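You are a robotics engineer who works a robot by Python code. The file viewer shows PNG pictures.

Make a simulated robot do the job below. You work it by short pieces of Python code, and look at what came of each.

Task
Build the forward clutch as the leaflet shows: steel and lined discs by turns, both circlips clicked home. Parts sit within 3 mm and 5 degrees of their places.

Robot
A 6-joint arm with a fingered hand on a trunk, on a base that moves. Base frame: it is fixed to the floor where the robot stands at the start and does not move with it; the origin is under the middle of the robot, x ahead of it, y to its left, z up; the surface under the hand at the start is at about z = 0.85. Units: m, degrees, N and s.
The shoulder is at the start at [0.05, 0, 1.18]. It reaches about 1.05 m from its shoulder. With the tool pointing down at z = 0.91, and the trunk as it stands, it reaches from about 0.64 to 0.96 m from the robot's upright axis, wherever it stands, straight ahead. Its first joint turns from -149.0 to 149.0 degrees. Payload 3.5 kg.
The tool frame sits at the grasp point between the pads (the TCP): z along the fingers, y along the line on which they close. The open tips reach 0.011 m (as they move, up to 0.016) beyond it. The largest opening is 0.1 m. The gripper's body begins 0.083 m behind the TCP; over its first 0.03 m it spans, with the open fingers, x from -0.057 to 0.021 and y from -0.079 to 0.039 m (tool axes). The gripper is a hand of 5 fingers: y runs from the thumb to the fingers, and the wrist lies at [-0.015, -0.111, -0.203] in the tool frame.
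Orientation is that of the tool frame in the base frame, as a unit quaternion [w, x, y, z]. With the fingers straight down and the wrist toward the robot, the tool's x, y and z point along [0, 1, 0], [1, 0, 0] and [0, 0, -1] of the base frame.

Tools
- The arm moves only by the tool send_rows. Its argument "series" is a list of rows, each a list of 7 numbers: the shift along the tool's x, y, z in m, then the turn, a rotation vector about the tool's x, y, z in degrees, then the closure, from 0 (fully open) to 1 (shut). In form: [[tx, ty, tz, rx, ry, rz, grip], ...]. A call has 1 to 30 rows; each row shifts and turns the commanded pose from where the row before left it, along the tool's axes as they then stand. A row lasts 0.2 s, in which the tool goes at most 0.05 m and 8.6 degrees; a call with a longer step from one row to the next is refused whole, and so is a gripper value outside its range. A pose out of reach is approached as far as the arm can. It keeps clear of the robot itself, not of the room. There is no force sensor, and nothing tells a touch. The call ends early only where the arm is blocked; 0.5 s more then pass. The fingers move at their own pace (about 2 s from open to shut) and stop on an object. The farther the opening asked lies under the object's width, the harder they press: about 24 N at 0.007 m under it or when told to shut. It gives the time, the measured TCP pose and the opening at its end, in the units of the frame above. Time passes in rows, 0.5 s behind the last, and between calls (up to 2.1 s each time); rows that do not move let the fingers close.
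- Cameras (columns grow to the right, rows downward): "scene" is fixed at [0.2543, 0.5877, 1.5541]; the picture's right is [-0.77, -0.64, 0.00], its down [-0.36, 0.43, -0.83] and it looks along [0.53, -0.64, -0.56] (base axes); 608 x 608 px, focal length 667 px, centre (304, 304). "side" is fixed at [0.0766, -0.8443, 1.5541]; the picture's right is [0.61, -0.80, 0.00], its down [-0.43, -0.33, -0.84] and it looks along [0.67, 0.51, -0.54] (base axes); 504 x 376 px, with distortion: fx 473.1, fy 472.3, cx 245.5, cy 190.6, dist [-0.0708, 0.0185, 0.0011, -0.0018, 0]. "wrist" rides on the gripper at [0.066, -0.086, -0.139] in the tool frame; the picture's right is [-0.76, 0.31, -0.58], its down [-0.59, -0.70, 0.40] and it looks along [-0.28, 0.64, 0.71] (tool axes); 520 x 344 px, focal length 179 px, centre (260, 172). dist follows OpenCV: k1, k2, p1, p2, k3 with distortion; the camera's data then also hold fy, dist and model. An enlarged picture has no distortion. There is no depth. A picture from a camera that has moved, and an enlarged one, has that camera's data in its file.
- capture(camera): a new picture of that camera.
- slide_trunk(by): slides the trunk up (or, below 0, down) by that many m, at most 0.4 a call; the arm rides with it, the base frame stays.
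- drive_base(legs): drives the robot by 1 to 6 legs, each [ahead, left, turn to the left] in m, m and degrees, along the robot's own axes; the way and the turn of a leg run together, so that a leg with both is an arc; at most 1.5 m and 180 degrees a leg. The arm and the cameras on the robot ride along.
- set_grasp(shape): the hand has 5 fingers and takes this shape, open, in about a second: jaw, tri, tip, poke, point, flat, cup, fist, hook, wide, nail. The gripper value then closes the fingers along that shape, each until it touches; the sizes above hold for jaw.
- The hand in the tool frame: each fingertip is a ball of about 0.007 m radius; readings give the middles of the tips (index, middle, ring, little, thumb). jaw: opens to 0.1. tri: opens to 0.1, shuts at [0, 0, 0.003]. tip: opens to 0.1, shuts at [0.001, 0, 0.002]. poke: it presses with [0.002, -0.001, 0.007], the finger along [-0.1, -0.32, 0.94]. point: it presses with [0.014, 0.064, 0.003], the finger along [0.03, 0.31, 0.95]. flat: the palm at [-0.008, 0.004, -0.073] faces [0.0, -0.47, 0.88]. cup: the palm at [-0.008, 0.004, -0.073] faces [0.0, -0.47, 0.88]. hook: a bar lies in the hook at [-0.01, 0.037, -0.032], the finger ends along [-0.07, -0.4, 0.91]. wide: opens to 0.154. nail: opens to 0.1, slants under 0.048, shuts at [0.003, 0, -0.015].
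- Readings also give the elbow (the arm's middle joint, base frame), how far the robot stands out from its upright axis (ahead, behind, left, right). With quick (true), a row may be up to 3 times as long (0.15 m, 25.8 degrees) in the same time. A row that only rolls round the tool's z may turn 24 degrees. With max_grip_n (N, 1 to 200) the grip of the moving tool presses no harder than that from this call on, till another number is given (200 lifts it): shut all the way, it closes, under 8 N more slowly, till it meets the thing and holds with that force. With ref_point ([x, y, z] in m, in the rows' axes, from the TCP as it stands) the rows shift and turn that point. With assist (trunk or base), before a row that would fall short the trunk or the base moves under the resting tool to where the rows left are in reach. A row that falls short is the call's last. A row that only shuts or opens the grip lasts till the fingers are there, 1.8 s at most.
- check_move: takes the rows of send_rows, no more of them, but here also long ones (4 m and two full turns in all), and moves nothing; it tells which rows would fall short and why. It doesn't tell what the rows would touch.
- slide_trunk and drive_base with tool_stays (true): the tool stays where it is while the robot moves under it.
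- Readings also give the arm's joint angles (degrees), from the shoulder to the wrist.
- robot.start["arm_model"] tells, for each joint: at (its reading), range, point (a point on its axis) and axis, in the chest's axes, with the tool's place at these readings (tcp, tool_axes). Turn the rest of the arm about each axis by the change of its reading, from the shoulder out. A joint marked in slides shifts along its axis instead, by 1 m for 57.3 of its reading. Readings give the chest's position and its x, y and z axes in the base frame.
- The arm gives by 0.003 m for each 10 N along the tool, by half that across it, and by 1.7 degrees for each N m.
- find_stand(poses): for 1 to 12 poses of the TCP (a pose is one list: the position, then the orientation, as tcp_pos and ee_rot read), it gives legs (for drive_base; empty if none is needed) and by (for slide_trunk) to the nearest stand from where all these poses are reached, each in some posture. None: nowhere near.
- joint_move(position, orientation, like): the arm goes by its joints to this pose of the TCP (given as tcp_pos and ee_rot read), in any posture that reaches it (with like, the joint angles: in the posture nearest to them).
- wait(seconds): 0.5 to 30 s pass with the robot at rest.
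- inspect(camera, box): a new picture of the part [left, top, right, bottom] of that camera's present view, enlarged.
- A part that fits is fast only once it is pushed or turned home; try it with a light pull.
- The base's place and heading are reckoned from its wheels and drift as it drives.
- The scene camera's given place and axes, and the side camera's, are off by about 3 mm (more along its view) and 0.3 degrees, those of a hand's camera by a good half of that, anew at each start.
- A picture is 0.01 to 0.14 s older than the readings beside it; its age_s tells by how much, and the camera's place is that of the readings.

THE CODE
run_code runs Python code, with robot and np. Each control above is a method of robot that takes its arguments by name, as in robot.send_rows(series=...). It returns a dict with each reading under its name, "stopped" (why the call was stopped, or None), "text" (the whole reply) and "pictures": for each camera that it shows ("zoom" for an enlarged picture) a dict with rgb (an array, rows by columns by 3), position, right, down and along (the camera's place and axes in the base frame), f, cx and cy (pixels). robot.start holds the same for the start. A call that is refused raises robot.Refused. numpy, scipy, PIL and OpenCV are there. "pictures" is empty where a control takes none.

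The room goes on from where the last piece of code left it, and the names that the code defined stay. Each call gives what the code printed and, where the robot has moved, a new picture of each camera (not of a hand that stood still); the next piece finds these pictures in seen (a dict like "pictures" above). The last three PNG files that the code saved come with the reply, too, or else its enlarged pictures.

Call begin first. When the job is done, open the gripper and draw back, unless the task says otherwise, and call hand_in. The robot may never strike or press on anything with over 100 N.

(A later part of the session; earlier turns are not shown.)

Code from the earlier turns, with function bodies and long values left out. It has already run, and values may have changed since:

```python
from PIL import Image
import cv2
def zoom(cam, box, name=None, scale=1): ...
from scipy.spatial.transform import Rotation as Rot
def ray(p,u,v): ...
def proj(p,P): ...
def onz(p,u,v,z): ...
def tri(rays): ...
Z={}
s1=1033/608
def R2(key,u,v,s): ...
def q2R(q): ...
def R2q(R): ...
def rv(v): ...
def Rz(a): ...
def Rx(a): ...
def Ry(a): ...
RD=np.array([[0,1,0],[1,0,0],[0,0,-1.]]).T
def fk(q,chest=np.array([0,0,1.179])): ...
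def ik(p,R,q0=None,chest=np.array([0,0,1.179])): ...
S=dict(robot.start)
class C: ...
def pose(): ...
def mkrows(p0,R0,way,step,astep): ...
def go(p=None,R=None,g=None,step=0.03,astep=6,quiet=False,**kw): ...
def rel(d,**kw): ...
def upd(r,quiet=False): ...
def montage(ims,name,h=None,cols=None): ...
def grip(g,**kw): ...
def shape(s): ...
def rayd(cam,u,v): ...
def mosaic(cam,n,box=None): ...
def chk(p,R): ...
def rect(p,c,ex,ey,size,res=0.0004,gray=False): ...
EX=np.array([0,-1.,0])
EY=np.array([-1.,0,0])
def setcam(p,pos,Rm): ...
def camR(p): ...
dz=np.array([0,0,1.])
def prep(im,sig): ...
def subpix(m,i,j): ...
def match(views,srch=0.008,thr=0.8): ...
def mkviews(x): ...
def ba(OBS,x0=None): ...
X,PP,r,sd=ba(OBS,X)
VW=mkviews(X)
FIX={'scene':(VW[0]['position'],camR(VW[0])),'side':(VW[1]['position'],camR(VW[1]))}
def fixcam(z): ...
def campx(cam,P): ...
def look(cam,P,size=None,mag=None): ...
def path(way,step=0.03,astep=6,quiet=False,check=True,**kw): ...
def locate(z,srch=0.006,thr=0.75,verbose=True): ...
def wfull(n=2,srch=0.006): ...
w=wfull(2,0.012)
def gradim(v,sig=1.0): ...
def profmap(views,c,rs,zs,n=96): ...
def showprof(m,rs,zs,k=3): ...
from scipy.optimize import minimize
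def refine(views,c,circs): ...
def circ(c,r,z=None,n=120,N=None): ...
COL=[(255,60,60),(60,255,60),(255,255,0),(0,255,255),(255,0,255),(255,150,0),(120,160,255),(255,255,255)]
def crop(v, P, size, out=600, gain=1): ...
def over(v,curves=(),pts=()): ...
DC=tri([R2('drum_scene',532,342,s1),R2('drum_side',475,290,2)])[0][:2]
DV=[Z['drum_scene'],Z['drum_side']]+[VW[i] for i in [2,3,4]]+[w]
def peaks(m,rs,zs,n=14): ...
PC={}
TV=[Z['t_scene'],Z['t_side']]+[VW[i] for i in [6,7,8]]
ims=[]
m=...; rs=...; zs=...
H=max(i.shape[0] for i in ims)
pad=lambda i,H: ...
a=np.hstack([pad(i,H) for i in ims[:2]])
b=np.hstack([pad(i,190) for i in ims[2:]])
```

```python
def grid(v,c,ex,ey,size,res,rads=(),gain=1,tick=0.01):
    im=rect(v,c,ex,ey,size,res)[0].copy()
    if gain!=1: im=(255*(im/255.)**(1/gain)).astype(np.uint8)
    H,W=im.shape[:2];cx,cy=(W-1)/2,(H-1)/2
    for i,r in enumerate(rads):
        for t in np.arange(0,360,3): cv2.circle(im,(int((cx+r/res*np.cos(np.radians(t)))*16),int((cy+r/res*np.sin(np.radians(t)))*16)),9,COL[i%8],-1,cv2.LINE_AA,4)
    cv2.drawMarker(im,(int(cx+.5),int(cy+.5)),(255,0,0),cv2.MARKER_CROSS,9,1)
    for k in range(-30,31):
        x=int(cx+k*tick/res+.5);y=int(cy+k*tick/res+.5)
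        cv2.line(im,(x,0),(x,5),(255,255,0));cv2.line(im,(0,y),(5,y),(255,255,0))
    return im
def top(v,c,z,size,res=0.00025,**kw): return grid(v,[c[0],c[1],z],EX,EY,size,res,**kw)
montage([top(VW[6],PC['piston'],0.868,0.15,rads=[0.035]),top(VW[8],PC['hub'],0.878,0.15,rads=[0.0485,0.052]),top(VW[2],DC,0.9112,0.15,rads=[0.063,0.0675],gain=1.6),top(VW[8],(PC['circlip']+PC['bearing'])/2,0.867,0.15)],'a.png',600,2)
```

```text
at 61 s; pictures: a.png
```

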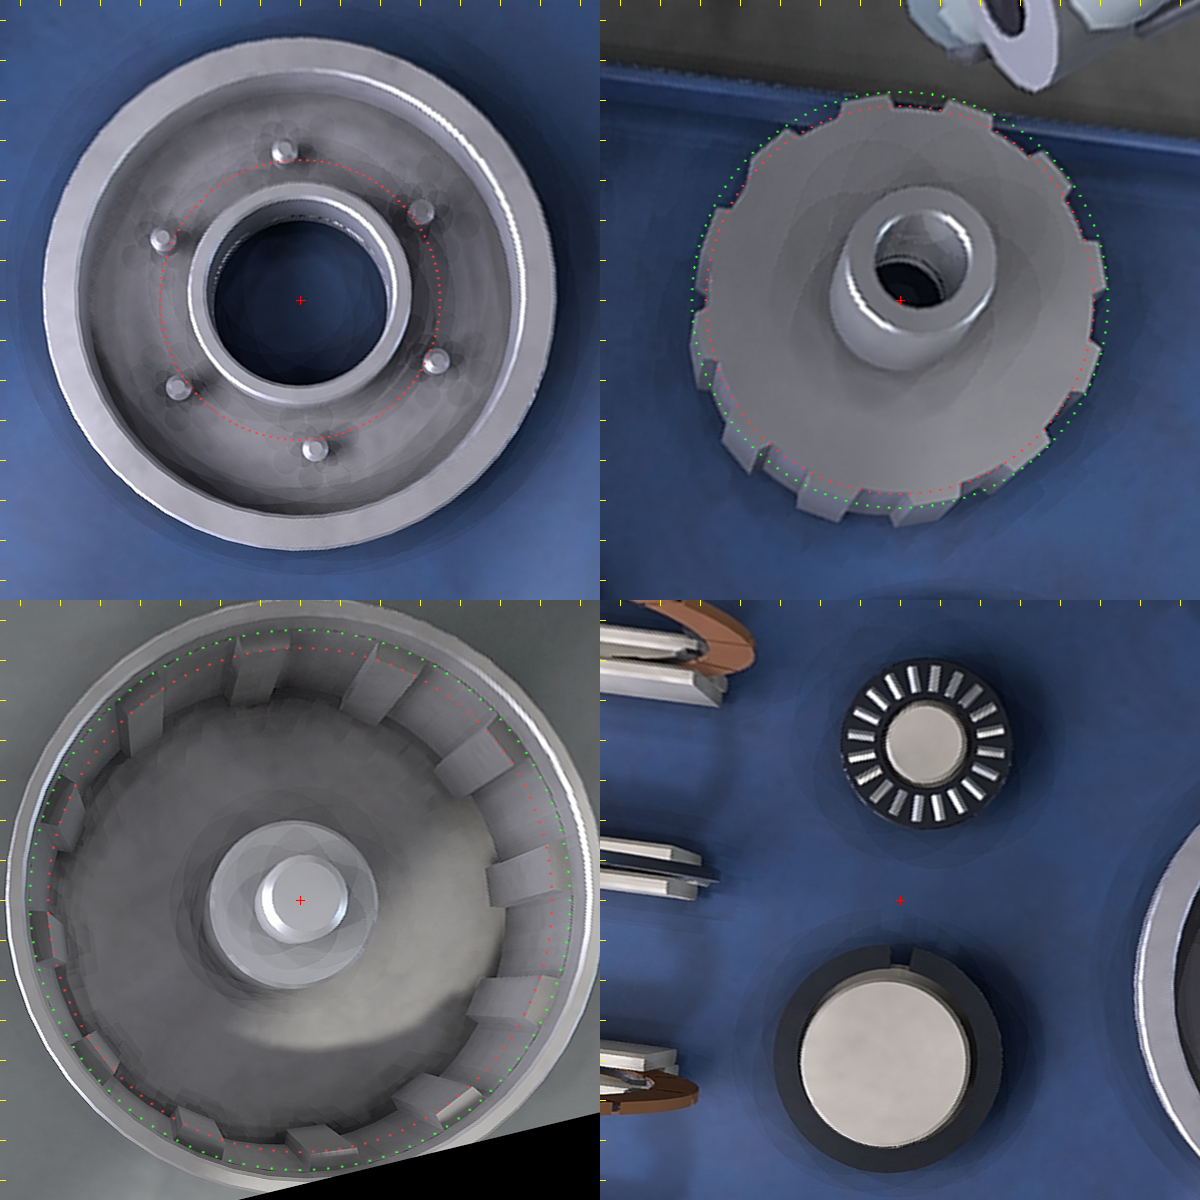

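```python
def edgescore(views,P,T):
    # P points, T tangents -> mean edge strength
    s=0
    for v in views:
        gx,gy=gradim(v);uv=proj(v,P);tt=proj(v,P+T*1e-4)-uv;tt/=np.linalg.norm(tt,axis=-1,keepdims=True)+1e-12;u=(uv-.5).astype(np.float32)[None]
        g=(cv2.remap(gx,u[...,0],u[...,1],cv2.INTER_LINEAR)[0]*tt[:,1]-cv2.remap(gy,u[...,0],u[...,1],cv2.INTER_LINEAR)[0]*tt[:,0])
        s+=np.sqrt(np.abs(np.clip(g,-.1,.1).reshape(-1,4).mean(1))).mean()
    return s/len(views)
ANG=-7.3
dx=Rz(ANG)@[1.,0,0];dy=Rz(ANG)@[0,1.,0]
ims=[]
for c in [[0.6975,0.222,0.925]]:
    for v in [Z['r_scene'],Z['r_side']]: ims.append(grid(v,c,-dy,-dz,0.15,0.00025,rads=[0.0525,0.0625,0.0665]))
c=np.array([0.6975,0.222,0.925])-dy*0.142
for v in [MCc for MCc in [VW[0],Z['r_side']]]: ims.append(grid(v,c,-dy,-dz,0.15,0.00025,rads=[0.0485,0.0525,0.0625]))
montage(ims,'a.png',600,2)
```

```text
at 61 s; pictures: a.png
```

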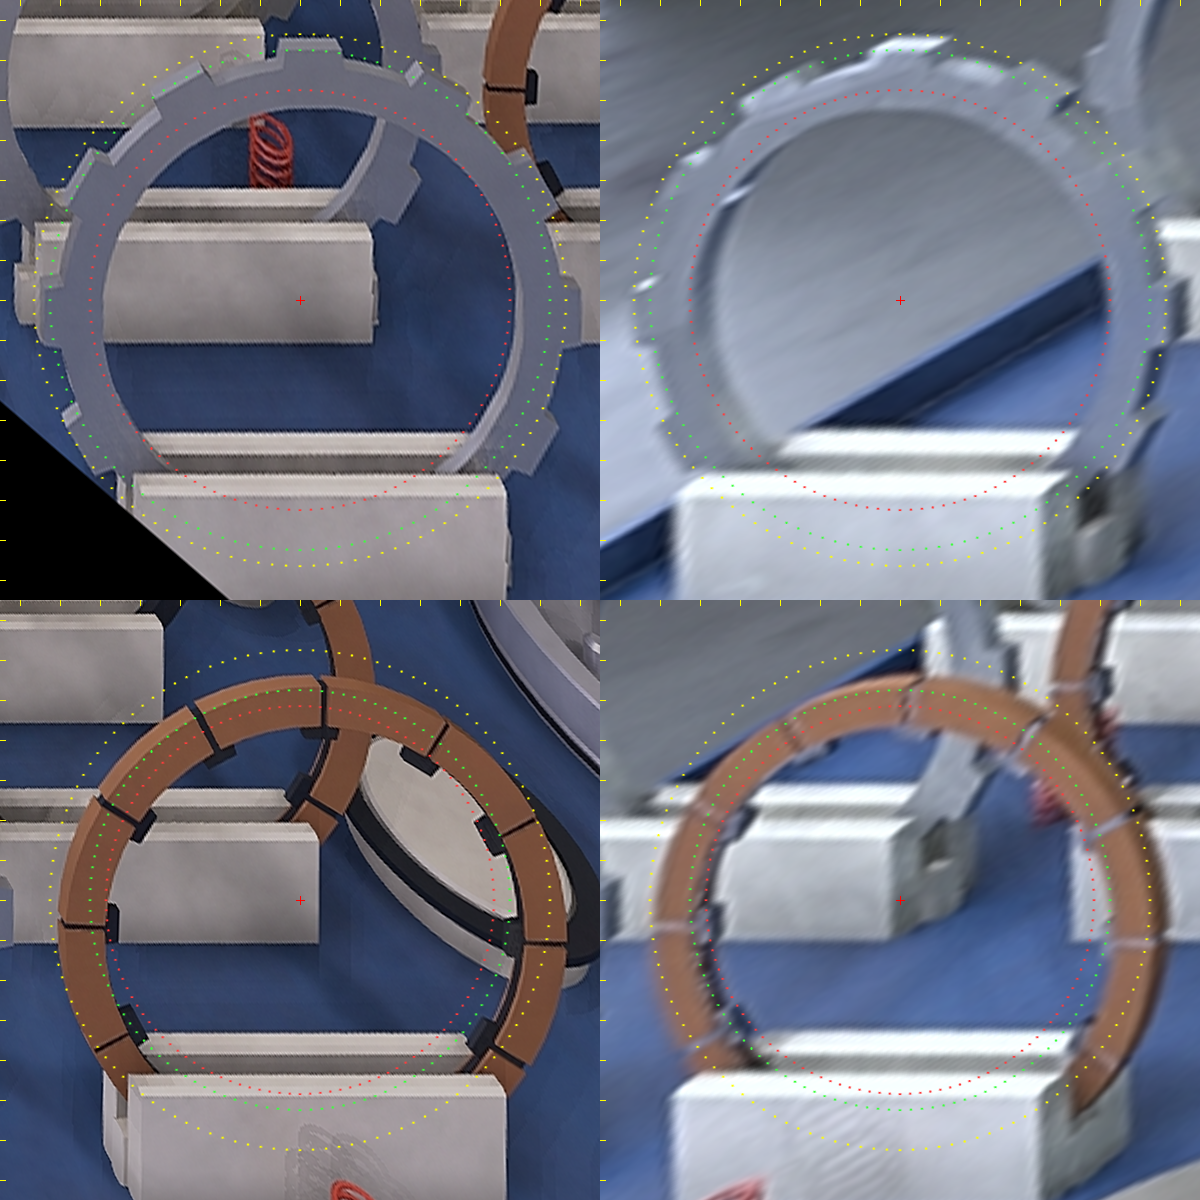

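```python
P0=np.array([0.68,-0.30,1.04])
xa=FIX['scene'][0]-P0;xa/=np.linalg.norm(xa);ya=np.cross([0,0,-1.],xa);ya/=np.linalg.norm(ya);RS=np.stack([xa,ya,np.cross(xa,ya)],1)
print(RS,chk(P0,RS))
go(P0,RS)
HD=[];HP={}
def setg(g,**kw):
    r=robot.send_rows(series=[[0,0,0,0,0,0,float(g)]],**kw);C.g=g;upd(r,True);return np.array(S['fingertips'])
def sets(s):
    r=robot.set_grasp(shape=s);C.g=0;upd(r,True);return np.array(S['fingertips'])
for s,gs in [('tip',[0.15,0.45,0.6,0.9]),('tri',[0.15,0.45,0.6,0.95]),('jaw',[0.15,0.45,0.7,0.95]),('wide',[0.15,0.3]),('poke',[]),('point',[])]:
    t=sets(s);HD.append((s,0,t))
    if s in('wide','poke','point'): HP[(s,0)]=[look(c,P0+RS@[0,0,-0.045],0.17) for c in ['scene','side']]
    for g in gs:
        t=setg(g);HD.append((s,g,t))
        if g in(0.15,0.45,0.9,0.95): HP[(s,g)]=[look(c,P0+RS@[0,0,-0.045],0.17) for c in ['scene','side']]
for s,g,t in HD: print(s,g,np.round(t*1000).astype(int).tolist())
def tv(k,rads=()): return grid(HP[k][0],P0+RS@[0,0,-0.04],-RS[:,1],RS[:,2],(0.16,0.12),0.0003)
montage([tv(k) for k in [('tip',0.9),('tri',0.45),('tri',0.15),('jaw',0.95),('wide',0.15),('poke',0)]],'a.png',400,2)
```

```text
[[-0.3848  0.901  -0.2005]
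 [ 0.799   0.4339  0.4163]
 [ 0.462   0.     -0.8869]] (array([ 37.6,  92.6,   0. ,  14.3,  44.9, -95.3, -50.7]), 0.0)
t 63.6 p [ 0.6793 -0.2993  1.041 ] err mm [-0.7  0.7  1. ] rot err [-0.15 -0.11  0.  ] gap 0.0105 q [37.6, 92.7, 0.0, 14.1, 44.9, -95.2, -50.7] 
tip 0 [[0, 33, 4], [-9, -12, -32], [-22, -17, -41], [-34, -16, -49], [-1, -33, 3]]
tip 0.15 [[0, 48, 0], [-9, -12, -32], [-22, -17, -41], [-34, -16, -49], [-1, -50, 3]]
tip 0.45 [[1, 34, 4], [-9, -12, -32], [-23, -17, -41], [-34, -16, -49], [0, -36, 3]]
tip 0.6 [[0, 28, 4], [-9, -12, -32], [-23, -16, -41], [-33, -16, -49], [0, -27, 3]]
tip 0.9 [[0, 12, 3], [-9, -12, -32], [-24, -18, -41], [-33, -16, -49], [0, -13, 3]]
tri 0 [[8, 54, 1], [-8, 54, 4], [-23, -17, -40], [-33, -16, -49], [0, -54, 4]]
tri 0.15 [[9, 48, 1], [-10, 49, 4], [-23, -17, -40], [-34, -15, -48], [0, -51, 3]]
tri 0.45 [[9, 34, 4], [-9, 34, 4], [-23, -16, -41], [-33, -17, -48], [0, -35, 4]]
tri 0.6 [[9, 27, 4], [-9, 28, 4], [-24, -16, -41], [-33, -17, -48], [0, -29, 3]]
tri 0.95 [[8, 10, 3], [-10, 8, 4], [-24, -17, -42], [-34, -16, -49], [0, -11, 3]]
jaw 0 [[7, 55, -1], [-11, 53, 6], [-29, 48, 3], [-44, 44, -16], [0, -57, 2]]
jaw 0.15 [[6, 49, 2], [-11, 50, 4], [-28, 50, 0], [-43, 49, -17], [0, -50, 2]]
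jaw 0.45 [[6, 34, 4], [-11, 34, 4], [-27, 35, 0], [-42, 37, -14], [0, -36, 2]]
jaw 0.7 [[6, 20, 3], [-11, 21, 3], [-27, 23, 0], [-44, 24, -11], [0, -21, 2]]
jaw 0.95 [[6, 10, 3], [-11, 9, 2], [-27, 10, 0], [-43, 12, -11], [0, -8, 2]]
wide 0 [[7, 82, -19], [-11, 82, -14], [-28, 78, -15], [-49, 71, -35], [-2, -83, -11]]
wide 0.15 [[6, 71, -9], [-11, 72, -5], [-27, 73, -8], [-44, 68, -32], [0, -75, -6]]
wide 0.3 [[6, 60, -2], [-12, 61, 2], [-26, 62, -1], [-42, 57, -22], [0, -62, 1]]
poke 0 [[2, 7, 0], [-9, -8, -25], [-24, -14, -33], [-37, -12, -40], [11, 2, -37]]
point 0 [[14, 64, -4], [-10, -18, -42], [-23, -21, -48], [-35, -16, -46], [18, 31, -25]]
at 91 s; pictures: scene, wrist, side, a.png
```

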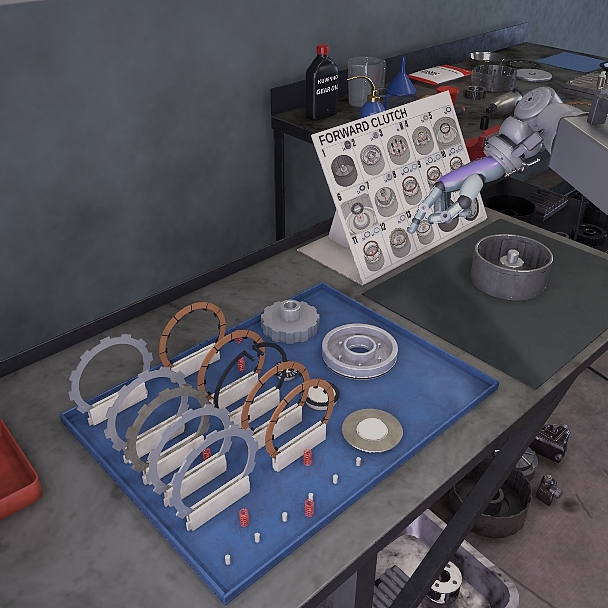

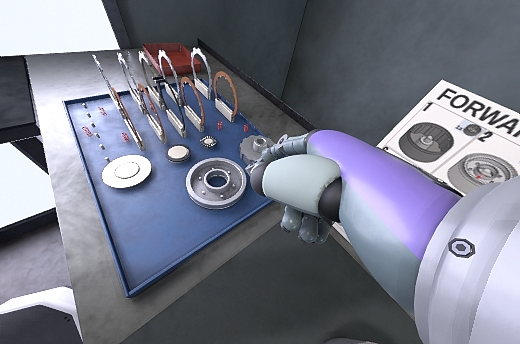

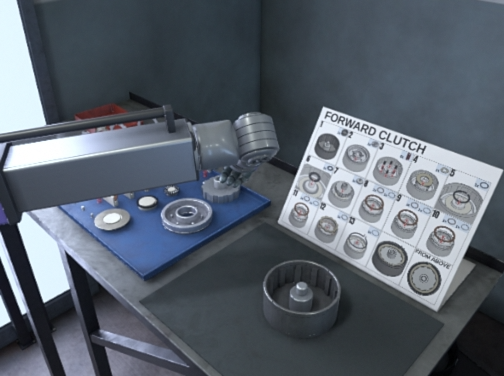

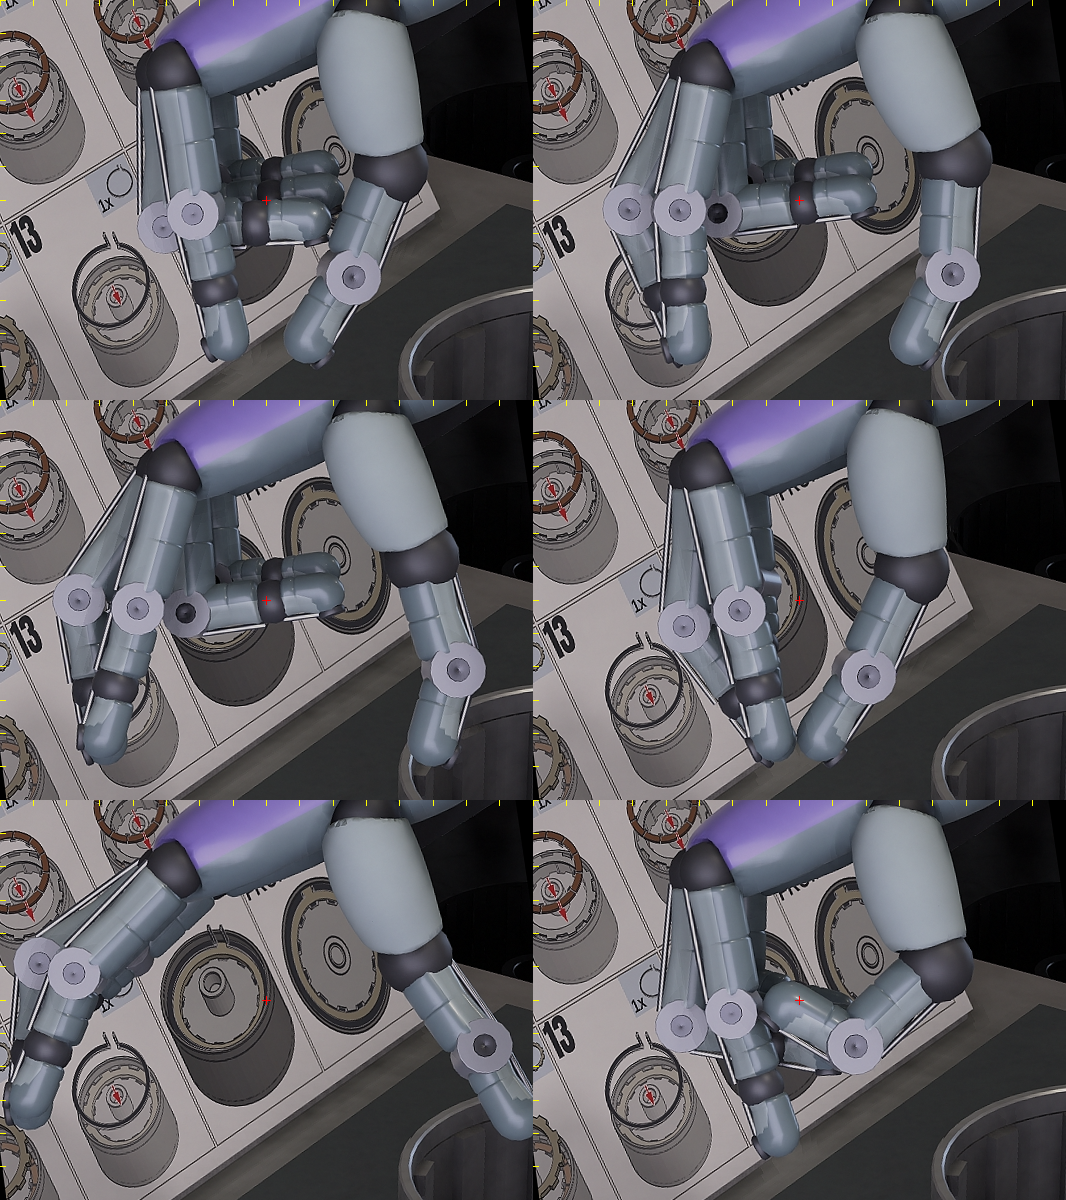

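```python
sets('tri');setg(0.3)
RP=Rz(-24.3)@RD
pc=PC['piston']
go([pc[0],pc[1],1.02],RP)
go([pc[0],pc[1],0.905],RP,step=0.02)
def tips(): return (C.p+np.array(S['fingertips'])@C.R.T)
def ballc(v,P,r=0.007): return circ(P,r,n=24,N=P-v['position'])
def views3(P,size,cams=('scene','side','wrist')): return [look(c,P,size*1.25) for c in cams]
def show(vs,P,size,curves=(),pts=(),name='a.png',out=500,balls=(),gain=1,cols=None):
    ims=[]
    for v in vs:
        c=crop(v,P,size,out,gain)
        ims.append(over(c,list(curves)+[ballc(c,b) for b in balls],pts))
    montage(ims,name,cols=cols)
P=np.r_[pc,0.89];vs=views3(P,0.13)
show(vs,P,0.13,[circ(pc,0.027,0.8783)],balls=tips()[[0,1,4]])
print(S['fingertips'])
```

```text
t 95.6 p [ 0.7437 -0.1521  1.0194] err mm [-0.3 -0.7 -0.6] rot err [ 0.07  0.32 -0.04] gap 0.0696 q [11.5, 94.2, 0.0, 6.9, -9.0, -58.6, 15.1] 
t 97.2 p [ 0.7439 -0.1517  0.9049] err mm [-0.1 -0.3 -0.1] rot err [0.16 0.38 0.06] gap 0.0696 q [11.5, 83.3, 0.0, 7.1, -10.1, -47.8, 17.1] 
[[0.0078, 0.0426, 0.0033], [-0.0095, 0.0424, 0.0039], [-0.024, -0.0159, -0.0419], [-0.0337, -0.0159, -0.0491], [0.0001, -0.0433, 0.0027]]
at 97 s; pictures: scene, wrist, side, a.png
```

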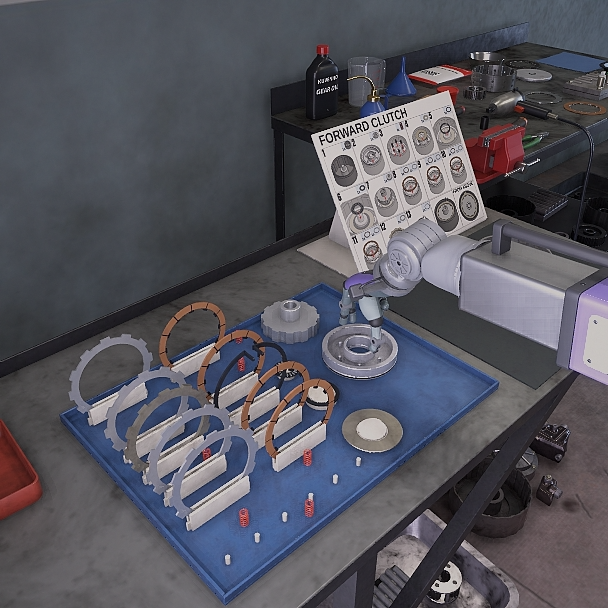

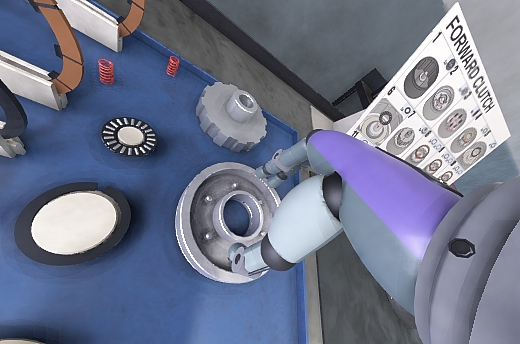

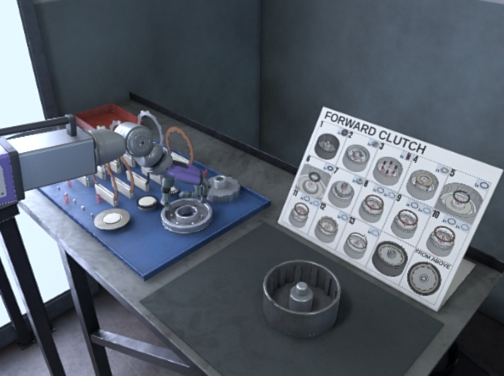

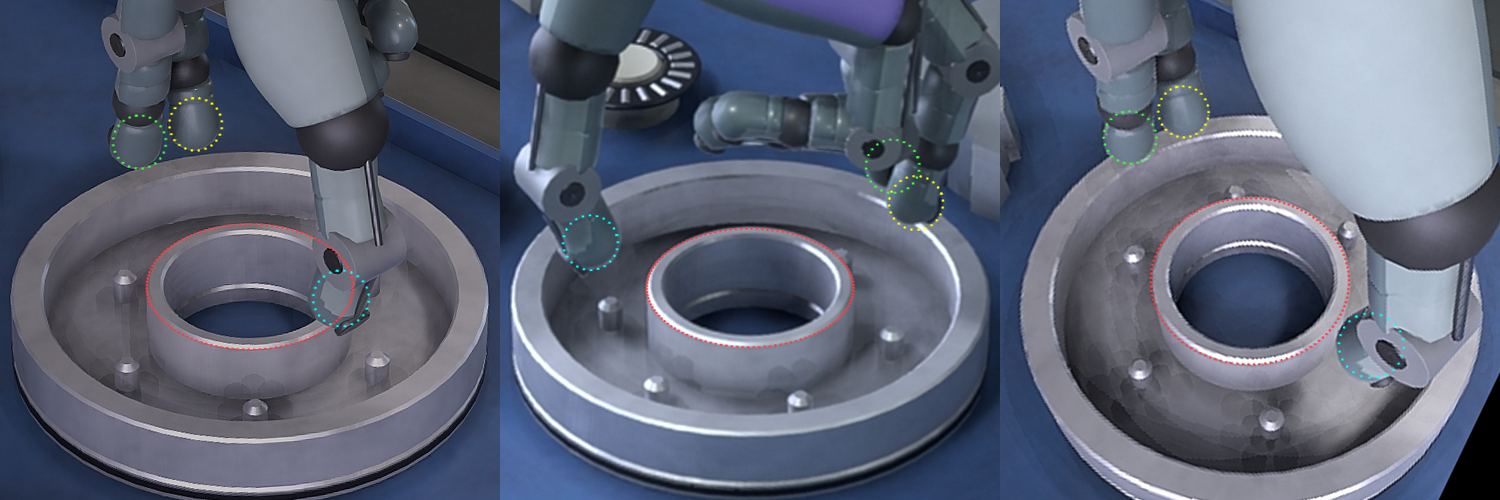

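```python
setg(0.36)
go([pc[0],pc[1],0.8775],step=0.007)
t=setg(0.6);print(S['finger_gap'],t.tolist())
go(g=0.6)
print(S['finger_gap'],S['fingertips'])
rel([0,0,0.03],step=0.008)
print(S['finger_gap'],S['fingertips'])
P=np.r_[pc,0.9];vs=views3(P,0.15)
show(vs,P,0.15,[circ(pc,0.027,0.8783+0.03),circ(pc,0.0625,0.8763+0.03)])
```

```text
t 99.2 p [ 0.744  -0.15    0.8773] err mm [ 0.   1.4 -0.2] rot err [ 0.16  0.38 -0.04] gap 0.0655 q [11.5, 80.7, 0.0, 7.2, -10.7, -45.3, 18.0] 
0.0438 [[0.0089, 0.0299, 0.004], [-0.007, 0.0297, 0.0032], [-0.0228, -0.0186, -0.0466], [-0.0315, -0.0169, -0.0566], [0.0012, -0.031, 0.0032]]
t 101.3 p [ 0.7442 -0.149   0.8778] err mm [0.2 2.4 0.3] rot err [0.23 0.28 0.12] gap 0.0471 q [11.5, 80.7, 0.0, 7.2, -10.7, -45.3, 17.9] 
0.0471 [[0.0077, 0.0311, 0.0041], [-0.0092, 0.0316, 0.0046], [-0.023, -0.0204, -0.0538], [-0.032, -0.0167, -0.062], [-0.0005, -0.0307, 0.0029]]
t 102.6 p [ 0.742  -0.1501  0.9074] err mm [-2.   1.3 -0.1] rot err [ 0.07  0.32 -0.04] gap 0.0447 q [11.5, 83.5, 0.0, 7.0, -10.1, -47.9, 17.2] 
0.0447 [[0.0078, 0.0303, 0.0036], [-0.0088, 0.0297, 0.0035], [-0.0229, -0.019, -0.0551], [-0.0323, -0.0178, -0.0627], [0.0013, -0.0317, 0.0028]]
at 103 s; pictures: scene, wrist, side, a.png
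```

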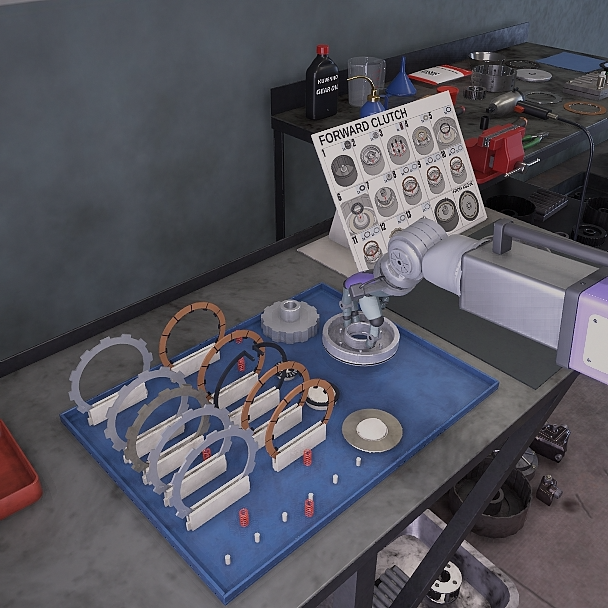

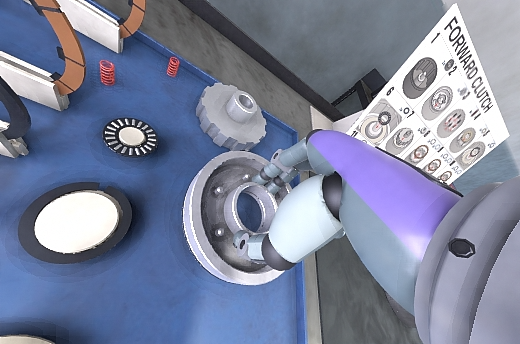

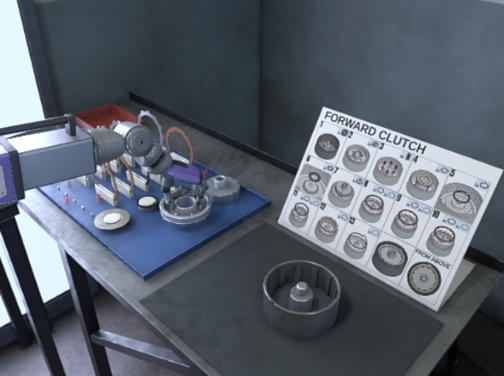

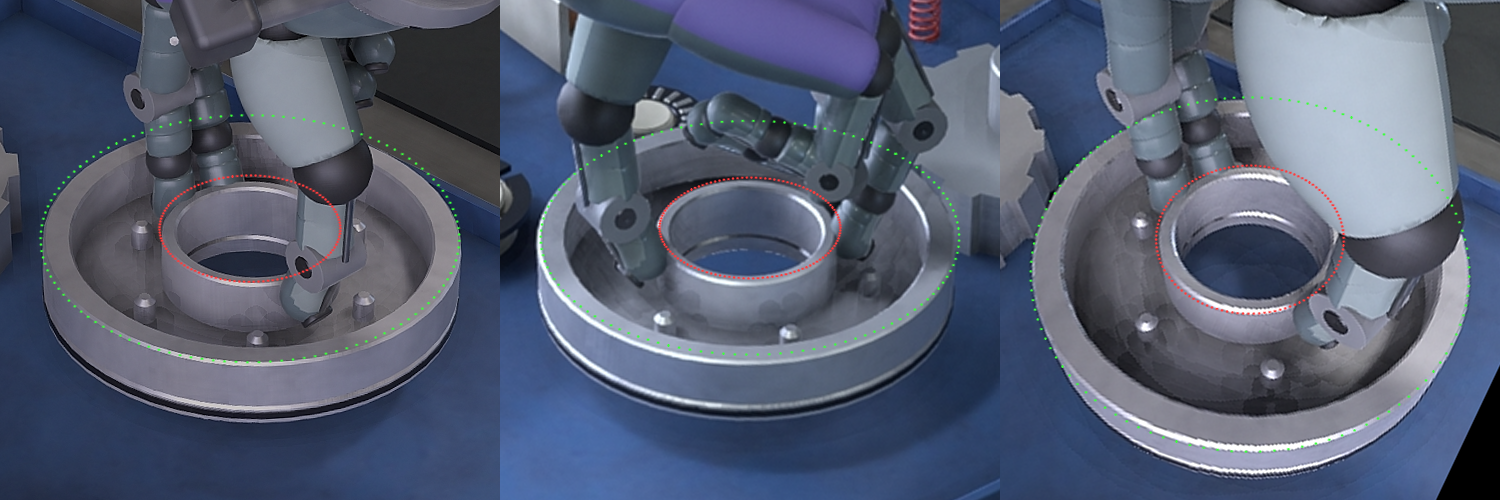

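```python
go([pc[0],pc[1],0.99],step=0.02)
RPD=Rz(-34.3)@RD
go([DC[0],DC[1],0.99],RPD,step=0.025)
go([DC[0],DC[1],0.955],step=0.012)
def fitrev(views,c0,circs,N0=(0,0,1),tilt=True,span=3,iters=3,n=160,verbose=True):
    # rigid body of revolution: circs=(r,dz) about c0
    th=np.arange(n)*2*np.pi/n;e=np.stack([np.cos(th),np.sin(th),0*th],-1);t=np.stack([-np.sin(th),np.cos(th),0*th],-1)
    Pl=np.vstack([e*r+[0,0,z] for r,z in circs]);Tl=np.vstack([t]*len(circs));rm=max(r for r,z in circs)*1000
    R0=Rot.align_vectors([N0],[[0,0,1.]])[0].as_matrix()
    def pose_(x): return np.array(c0)+x[:3]*1e-3,(R0@Rot.from_rotvec([x[3]/rm,x[4]/rm,0]).as_matrix() if tilt else R0)
    def f(x):
        c,R=pose_(x);return -edgescore(views,c+Pl@R.T,Tl@R.T)
    rng=np.random.default_rng(0);k=5 if tilt else 3
    Xs=rng.normal(size=(1500,5))*span/2;Xs[0]=0;sc=np.array([f(x) for x in Xs]);best=[]
    for i in np.argsort(sc)[:12]:
        s=minimize(lambda y:f(np.r_[y,np.zeros(5-k)]),Xs[i,:k],method='Nelder-Mead',options=dict(initial_simplex=Xs[i,:k]+np.vstack([np.zeros(k),np.eye(k)*.7]),xatol=.03,fatol=1e-4));best.append((s.fun,np.r_[s.x,np.zeros(5-k)]))
    best.sort(key=lambda b:b[0]);c,R=pose_(best[0][1])
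    if verbose: print('fit c',c,'N',R[:,2],'tilt deg',np.round(np.degrees(np.arccos(R[2,2])),2),'score',np.round([-b[0] for b in best[:5]],3))
    return c,R[:,2]
PIS=[(0.0225,0),(0.027,-0.0003),(0.0625,-0.002),(0.0538,-0.002)]
P=np.r_[DC,0.94];vs=views3(P,0.16)
c,N=fitrev(vs,C.p+[0,0,-0.001],PIS)
print('offset mm',(c[:2]-DC)*1000,'tool',C.R.T@(c-C.p))
show(vs,P,0.16,[circ(c+N*z,r,N=N) for r,z in PIS]+[circ(DC,0.0725,0.9195)])
```

```text
t 104.2 p [ 0.7435 -0.1506  0.9902] err mm [-0.5  0.8  0.2] rot err [ 0.07  0.32 -0.04] gap 0.0448 q [11.5, 91.4, 0.0, 6.8, -9.1, -55.8, 15.5] 
t 108.7 p [ 0.6586 -0.532   0.9878] err mm [-0.   1.2 -2.2] rot err [0.15 0.21 0.25] gap 0.0427 q [43.5, 91.1, 0.0, 12.6, 6.9, -54.7, -11.6] 
t 109.9 p [ 0.6572 -0.5332  0.9548] err mm [-1.4 -0.  -0.2] rot err [0.1  0.05 0.25] gap 0.0436 q [43.6, 88.3, 0.0, 12.6, 7.3, -51.8, -12.1] 
fit c [ 0.6576 -0.5335  0.9544] N [-0.0018  0.006   1.    ] tilt deg 0.36 score [0.238 0.238 0.238 0.238 0.238]
offset mm [-1.0167 -0.2721] tool [-0.0008 -0.0007  0.0006]
at 110 s; pictures: scene, wrist, side, a.png
```

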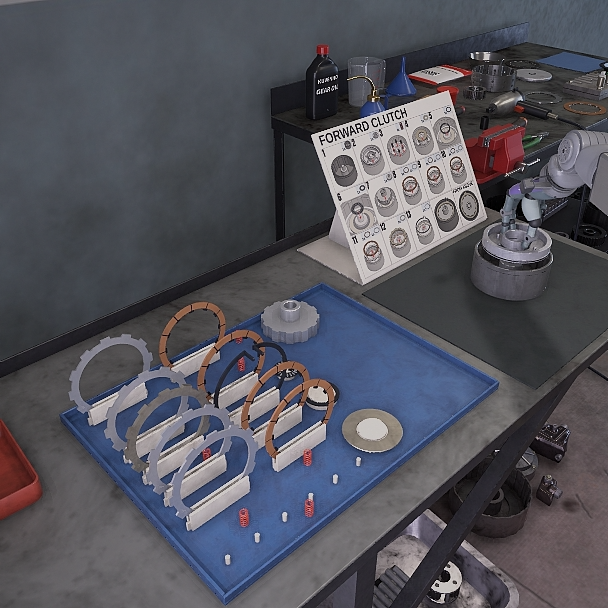

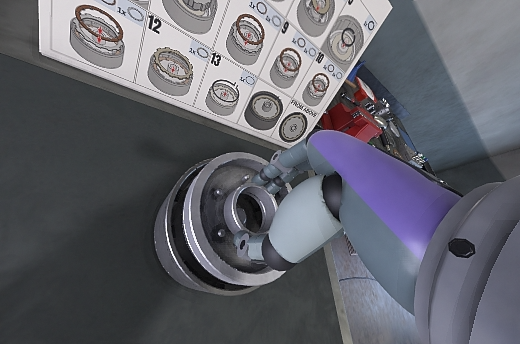

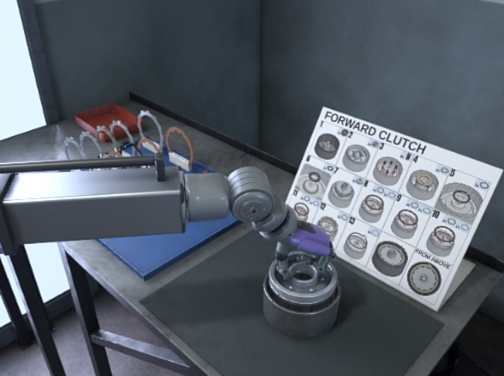

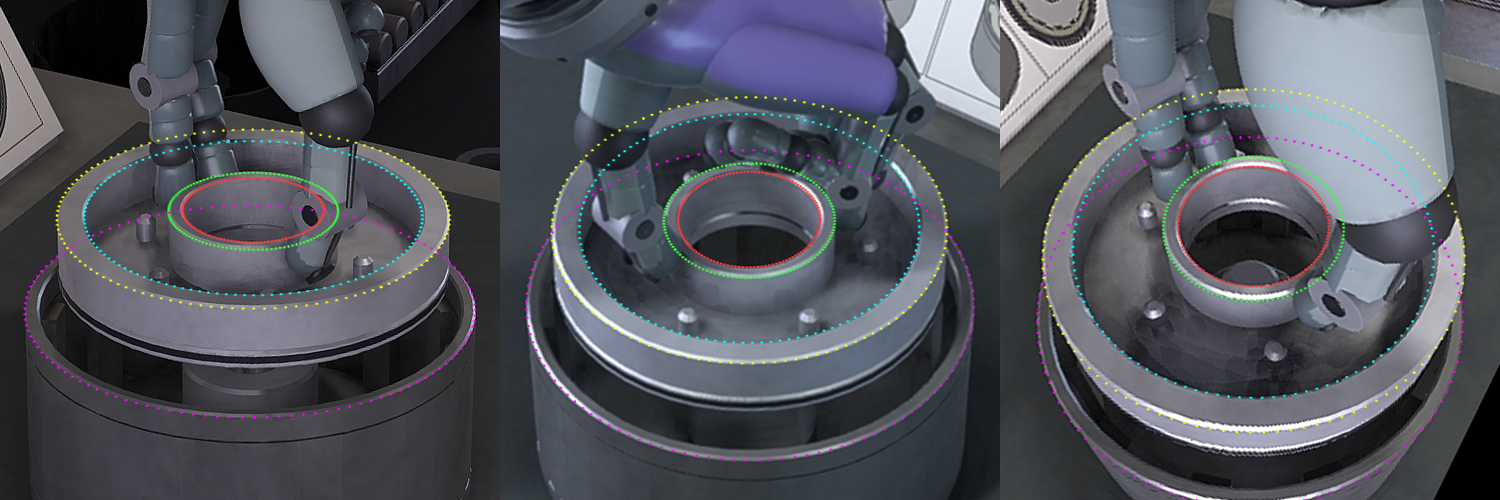

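```python
DRUM=[(0.068,-0.0007),(0.0725,-0.0007),(0.0083,0),(0.0105,-0.0017),(0.0223,-0.021)]
cd,_=fitrev([Z['drum_scene'],Z['drum_side']],np.r_[DC,0.9202],DRUM,tilt=False,span=1)
DC=cd[:2]
rel([DC[0]-c[0],DC[1]-c[1],-0.016],step=0.006)
P=np.r_[DC,0.93];vs=views3(P,0.16,('scene','side'))
c,N=fitrev(vs,np.r_[DC,C.p[2]-0.0006],PIS,span=1.5)
print('offset mm',(c[:2]-DC)*1000,'bottom',(c[:2]-N[:2]*0.024-DC)*1000)
show(vs,P,0.16,[circ(c+N*z,r,N=N) for r,z in PIS]+[circ(DC,0.0725,0.9195)])
```

```text
fit c [ 0.6585 -0.5332  0.9202] N [0. 0. 1.] tilt deg 0.0 score [0.295 0.295 0.295 0.295 0.295]
t 111.0 p [ 0.6594 -0.5316  0.9393] err mm [-0.1  1.3  0.3] rot err [0.15 0.21 0.25] gap 0.0441 q [43.4, 87.0, 0.0, 12.6, 7.3, -50.6, -12.1] 
fit c [ 0.6588 -0.5323  0.9384] N [-0.0093 -0.0035  1.    ] tilt deg 0.57 score [0.236 0.236 0.236 0.236 0.236]
offset mm [0.3402 0.9042] bottom [0.563  0.9887]
at 111 s; pictures: scene, wrist, side, a.png
```

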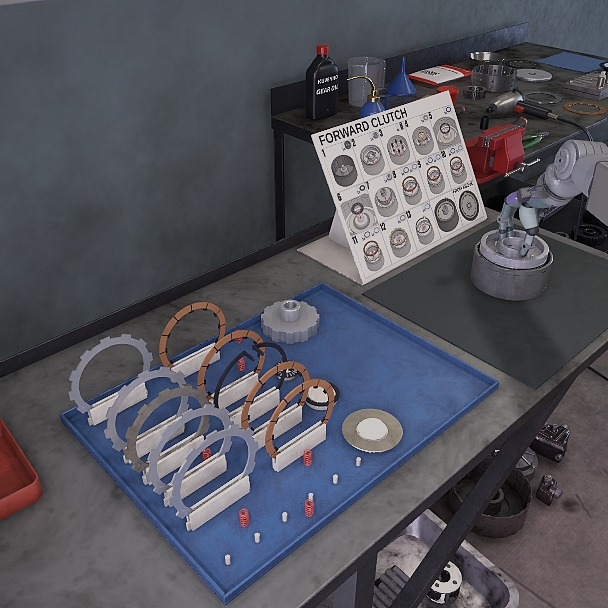

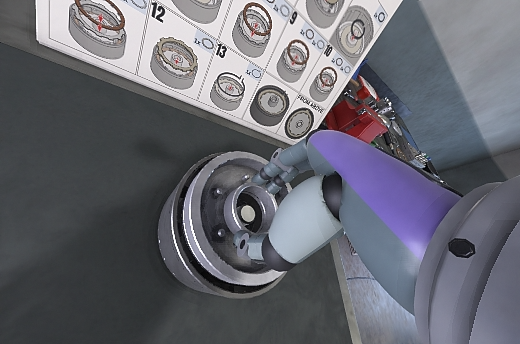

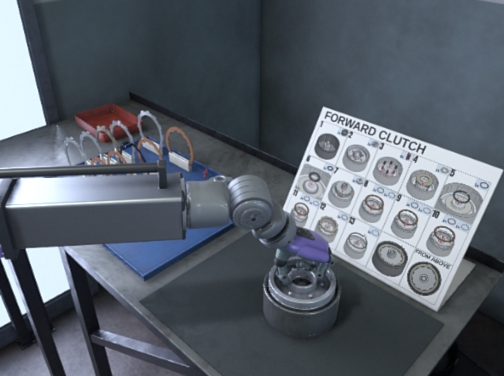

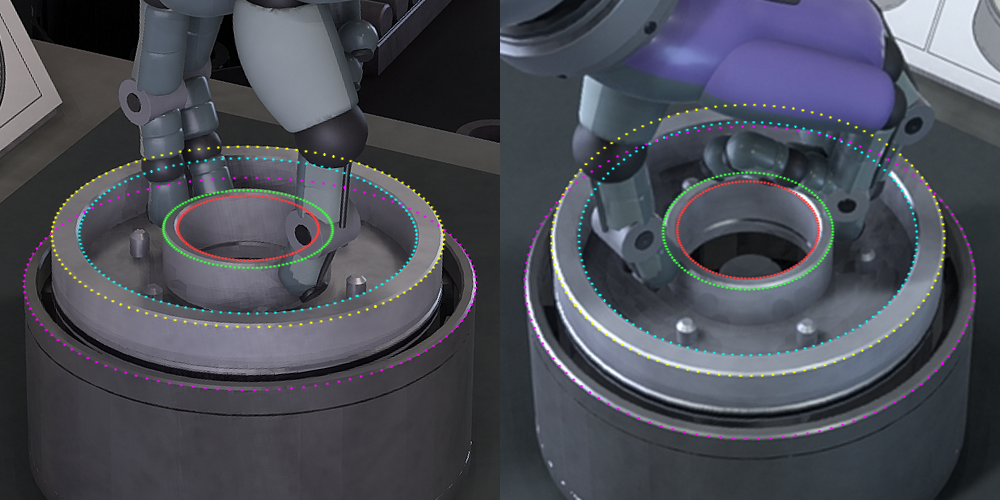

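```python
rel([-0.0005,-0.0009,-0.001],step=0.006)
def pchk():
    global vs,c,N,P
    P=np.r_[DC,C.p[2]];vs=views3(P,0.16,('scene','side'))
    c,N=fitrev(vs,np.r_[DC,C.p[2]-0.0006],PIS,span=2)
    print('offset mm',(c[:2]-DC)*1000,'bottom',(c[:2]-N[:2]*0.024-DC)*1000,'dz',(c[2]-C.p[2])*1000)
pchk()
rel([0,0,-0.007],step=0.002)
pchk()
show(vs,P,0.16,[circ(c+N*z,r,N=N) for r,z in PIS]+[circ(DC,0.0725,0.9195)])
```

```text
t 111.7 p [ 0.659  -0.5335  0.9375] err mm [-0.   0.3 -0.5] rot err [0.15 0.21 0.25] gap 0.0437 q [43.5, 86.9, 0.0, 12.7, 7.3, -50.5, -12.2] 
fit c [ 0.659  -0.5339  0.9368] N [-0.0029  0.0066  1.    ] tilt deg 0.41 score [0.239 0.239 0.239 0.239 0.239]
offset mm [ 0.4562 -0.7241] bottom [ 0.5262 -0.8822] dz -1.1843967662091837
t 112.9 p [ 0.66   -0.5331  0.93  ] err mm [ 1.   0.7 -1. ] rot err [0.1  0.05 0.25] gap 0.0443 q [43.5, 86.3, 0.0, 12.7, 7.4, -49.9, -12.4] 
fit c [ 0.6587 -0.5341  0.9301] N [-0.0037  0.0033  1.    ] tilt deg 0.28 score [0.233 0.233 0.233 0.233 0.232]
offset mm [ 0.203  -0.9002] bottom [ 0.2913 -0.9794] dz -0.9344293248100266
at 113 s; pictures: scene, wrist, side, a.png
```

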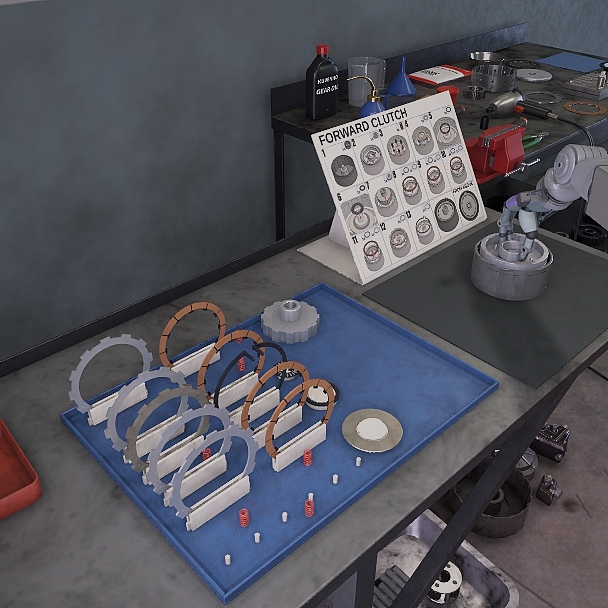

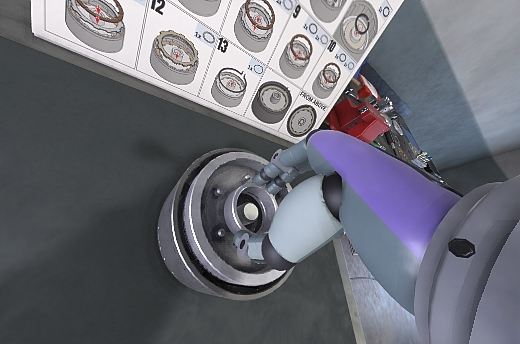

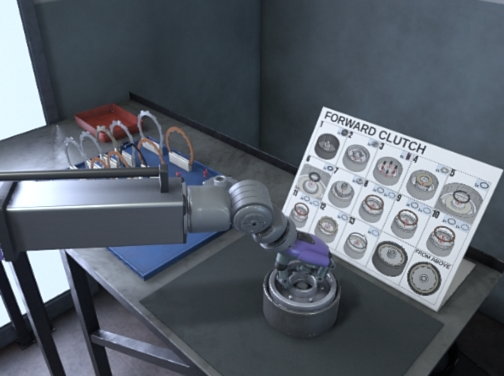

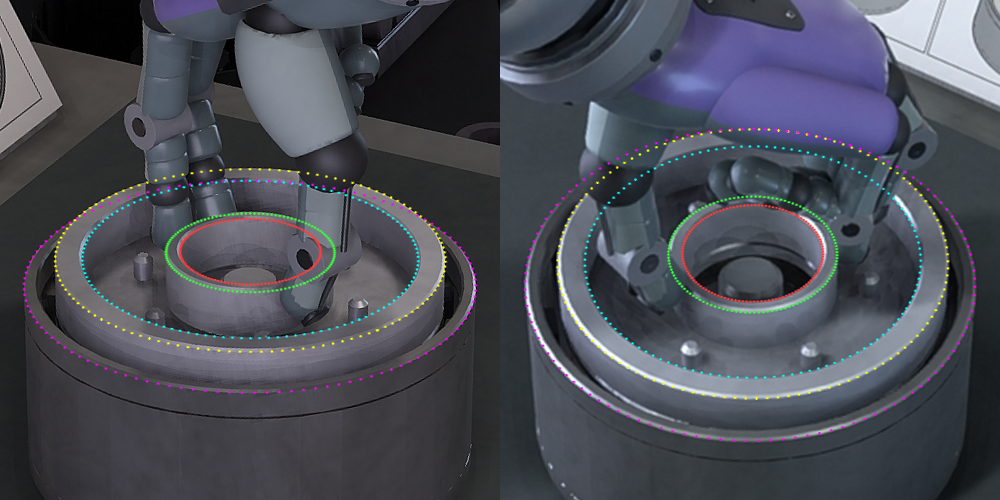

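```python
rel([-0.0001,0.0006,-0.003],step=0.002)
rel([0,0,-0.007],step=0.002)
pchk()
if abs(c[2]-C.p[2]+0.0009)<0.0012:
    rel([0,0,-0.012],step=0.003)
    pchk()
cd,_=fitrev(vs,np.r_[DC,0.9202],DRUM[:4],tilt=False,span=1)
show(vs,P,0.16,[circ(c+N*z,r,N=N) for r,z in PIS]+[circ(DC,0.0725,0.9195)])
```

```text
t 113.9 p [ 0.6596 -0.5331  0.9281] err mm [0.7 0.1 0.1] rot err [0.15 0.21 0.25] gap 0.0411 q [43.5, 86.1, 0.0, 12.7, 7.4, -49.7, -12.3] 
t 115.2 p [ 0.6603 -0.5323  0.9205] err mm [ 1.4  0.9 -0.5] rot err [0.15 0.21 0.25] gap 0.0439 q [43.5, 85.5, 0.0, 12.7, 7.4, -49.1, -12.4] 
fit c [ 0.6585 -0.5327  0.9197] N [-0.0121 -0.0023  0.9999] tilt deg 0.7 score [0.248 0.248 0.248 0.248 0.248]
offset mm [0.0272 0.5257] bottom [0.3169 0.5816] dz -1.2586790809419046
t 116.6 p [ 0.6578 -0.5329  0.9092] err mm [-1.1  0.3  0.2] rot err [0.1  0.05 0.25] gap 0.0438 q [43.5, 84.5, 0.0, 12.8, 7.6, -48.1, -12.6] 
fit c [ 0.6583 -0.533   0.9084] N [-0.0089  0.0102  0.9999] tilt deg 0.78 score [0.208 0.208 0.208 0.208 0.208]
offset mm [-0.165  0.244] bottom [ 0.0478 -0.0013] dz -0.6264607323892557
fit c [ 0.6585 -0.5333  0.9202] N [0. 0. 1.] tilt deg 0.0 score [0.241 0.241 0.241 0.241 0.241]
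at 117 s; pictures: scene, wrist, side, a.png
```

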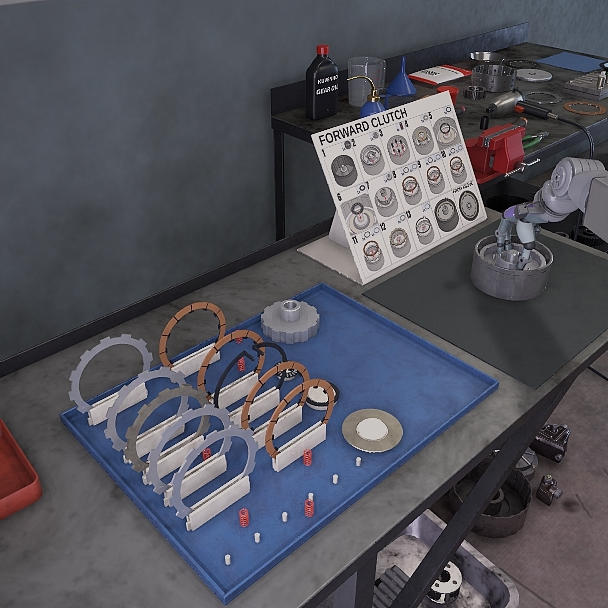

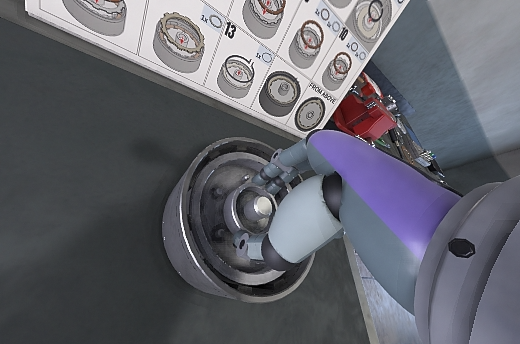

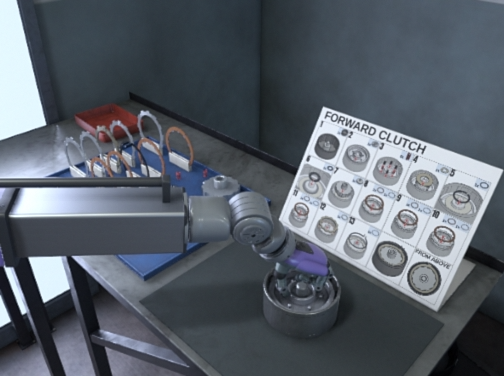

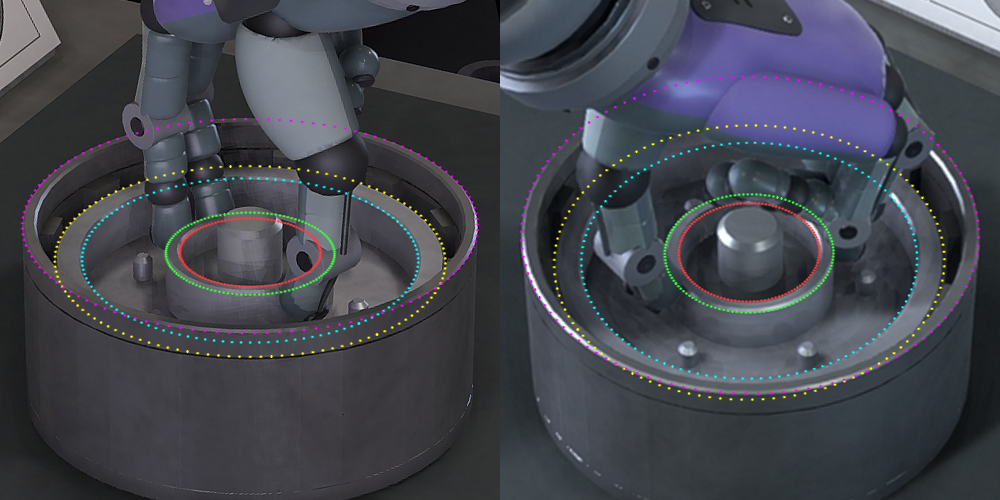

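```python
go([C.p[0],C.p[1],0.892],step=0.003)
pchk()
go([C.p[0],C.p[1],0.886],step=0.002)
pchk()
vs=views3(P,0.16)
show(vs,P,0.16,[circ(c+N*z,r,N=N) for r,z in PIS]+[circ(DC,0.0725,0.9195)])
print(S['fingertips'])
```

```text
t 118.3 p [ 0.6591 -0.5332  0.892 ] err mm [0.2 0.  0. ] rot err [0.1  0.05 0.25] gap 0.0438 q [43.5, 83.2, 0.0, 12.9, 7.7, -46.8, -12.9] 
fit c [ 0.6582 -0.5332  0.8917] N [ 0.0027 -0.0142  0.9999] tilt deg 0.83 score [0.157 0.157 0.157 0.157 0.157]
offset mm [-0.2699 -0.0154] bottom [-0.3347  0.3247] dz -0.25058865807214836
t 119.5 p [ 0.6587 -0.5326  0.8857] err mm [-0.2  0.6 -0.3] rot err [0.1  0.05 0.25] gap 0.0438 q [43.5, 82.7, 0.0, 12.9, 7.8, -46.3, -13.0] 
fit c [ 0.6587 -0.5334  0.8848] N [0.     0.0255 0.9997] tilt deg 1.46 score [0.144 0.144 0.143 0.143 0.143]
offset mm [ 0.2115 -0.2086] bottom [ 0.2104 -0.8203] dz -1.2343387494283542
[[0.009, 0.0285, 0.0041], [-0.009, 0.0291, 0.0041], [-0.0229, -0.019, -0.0551], [-0.0323, -0.0178, -0.0627], [0.0007, -0.0319, 0.0034]]
at 119 s; pictures: scene, wrist, side, a.png
```

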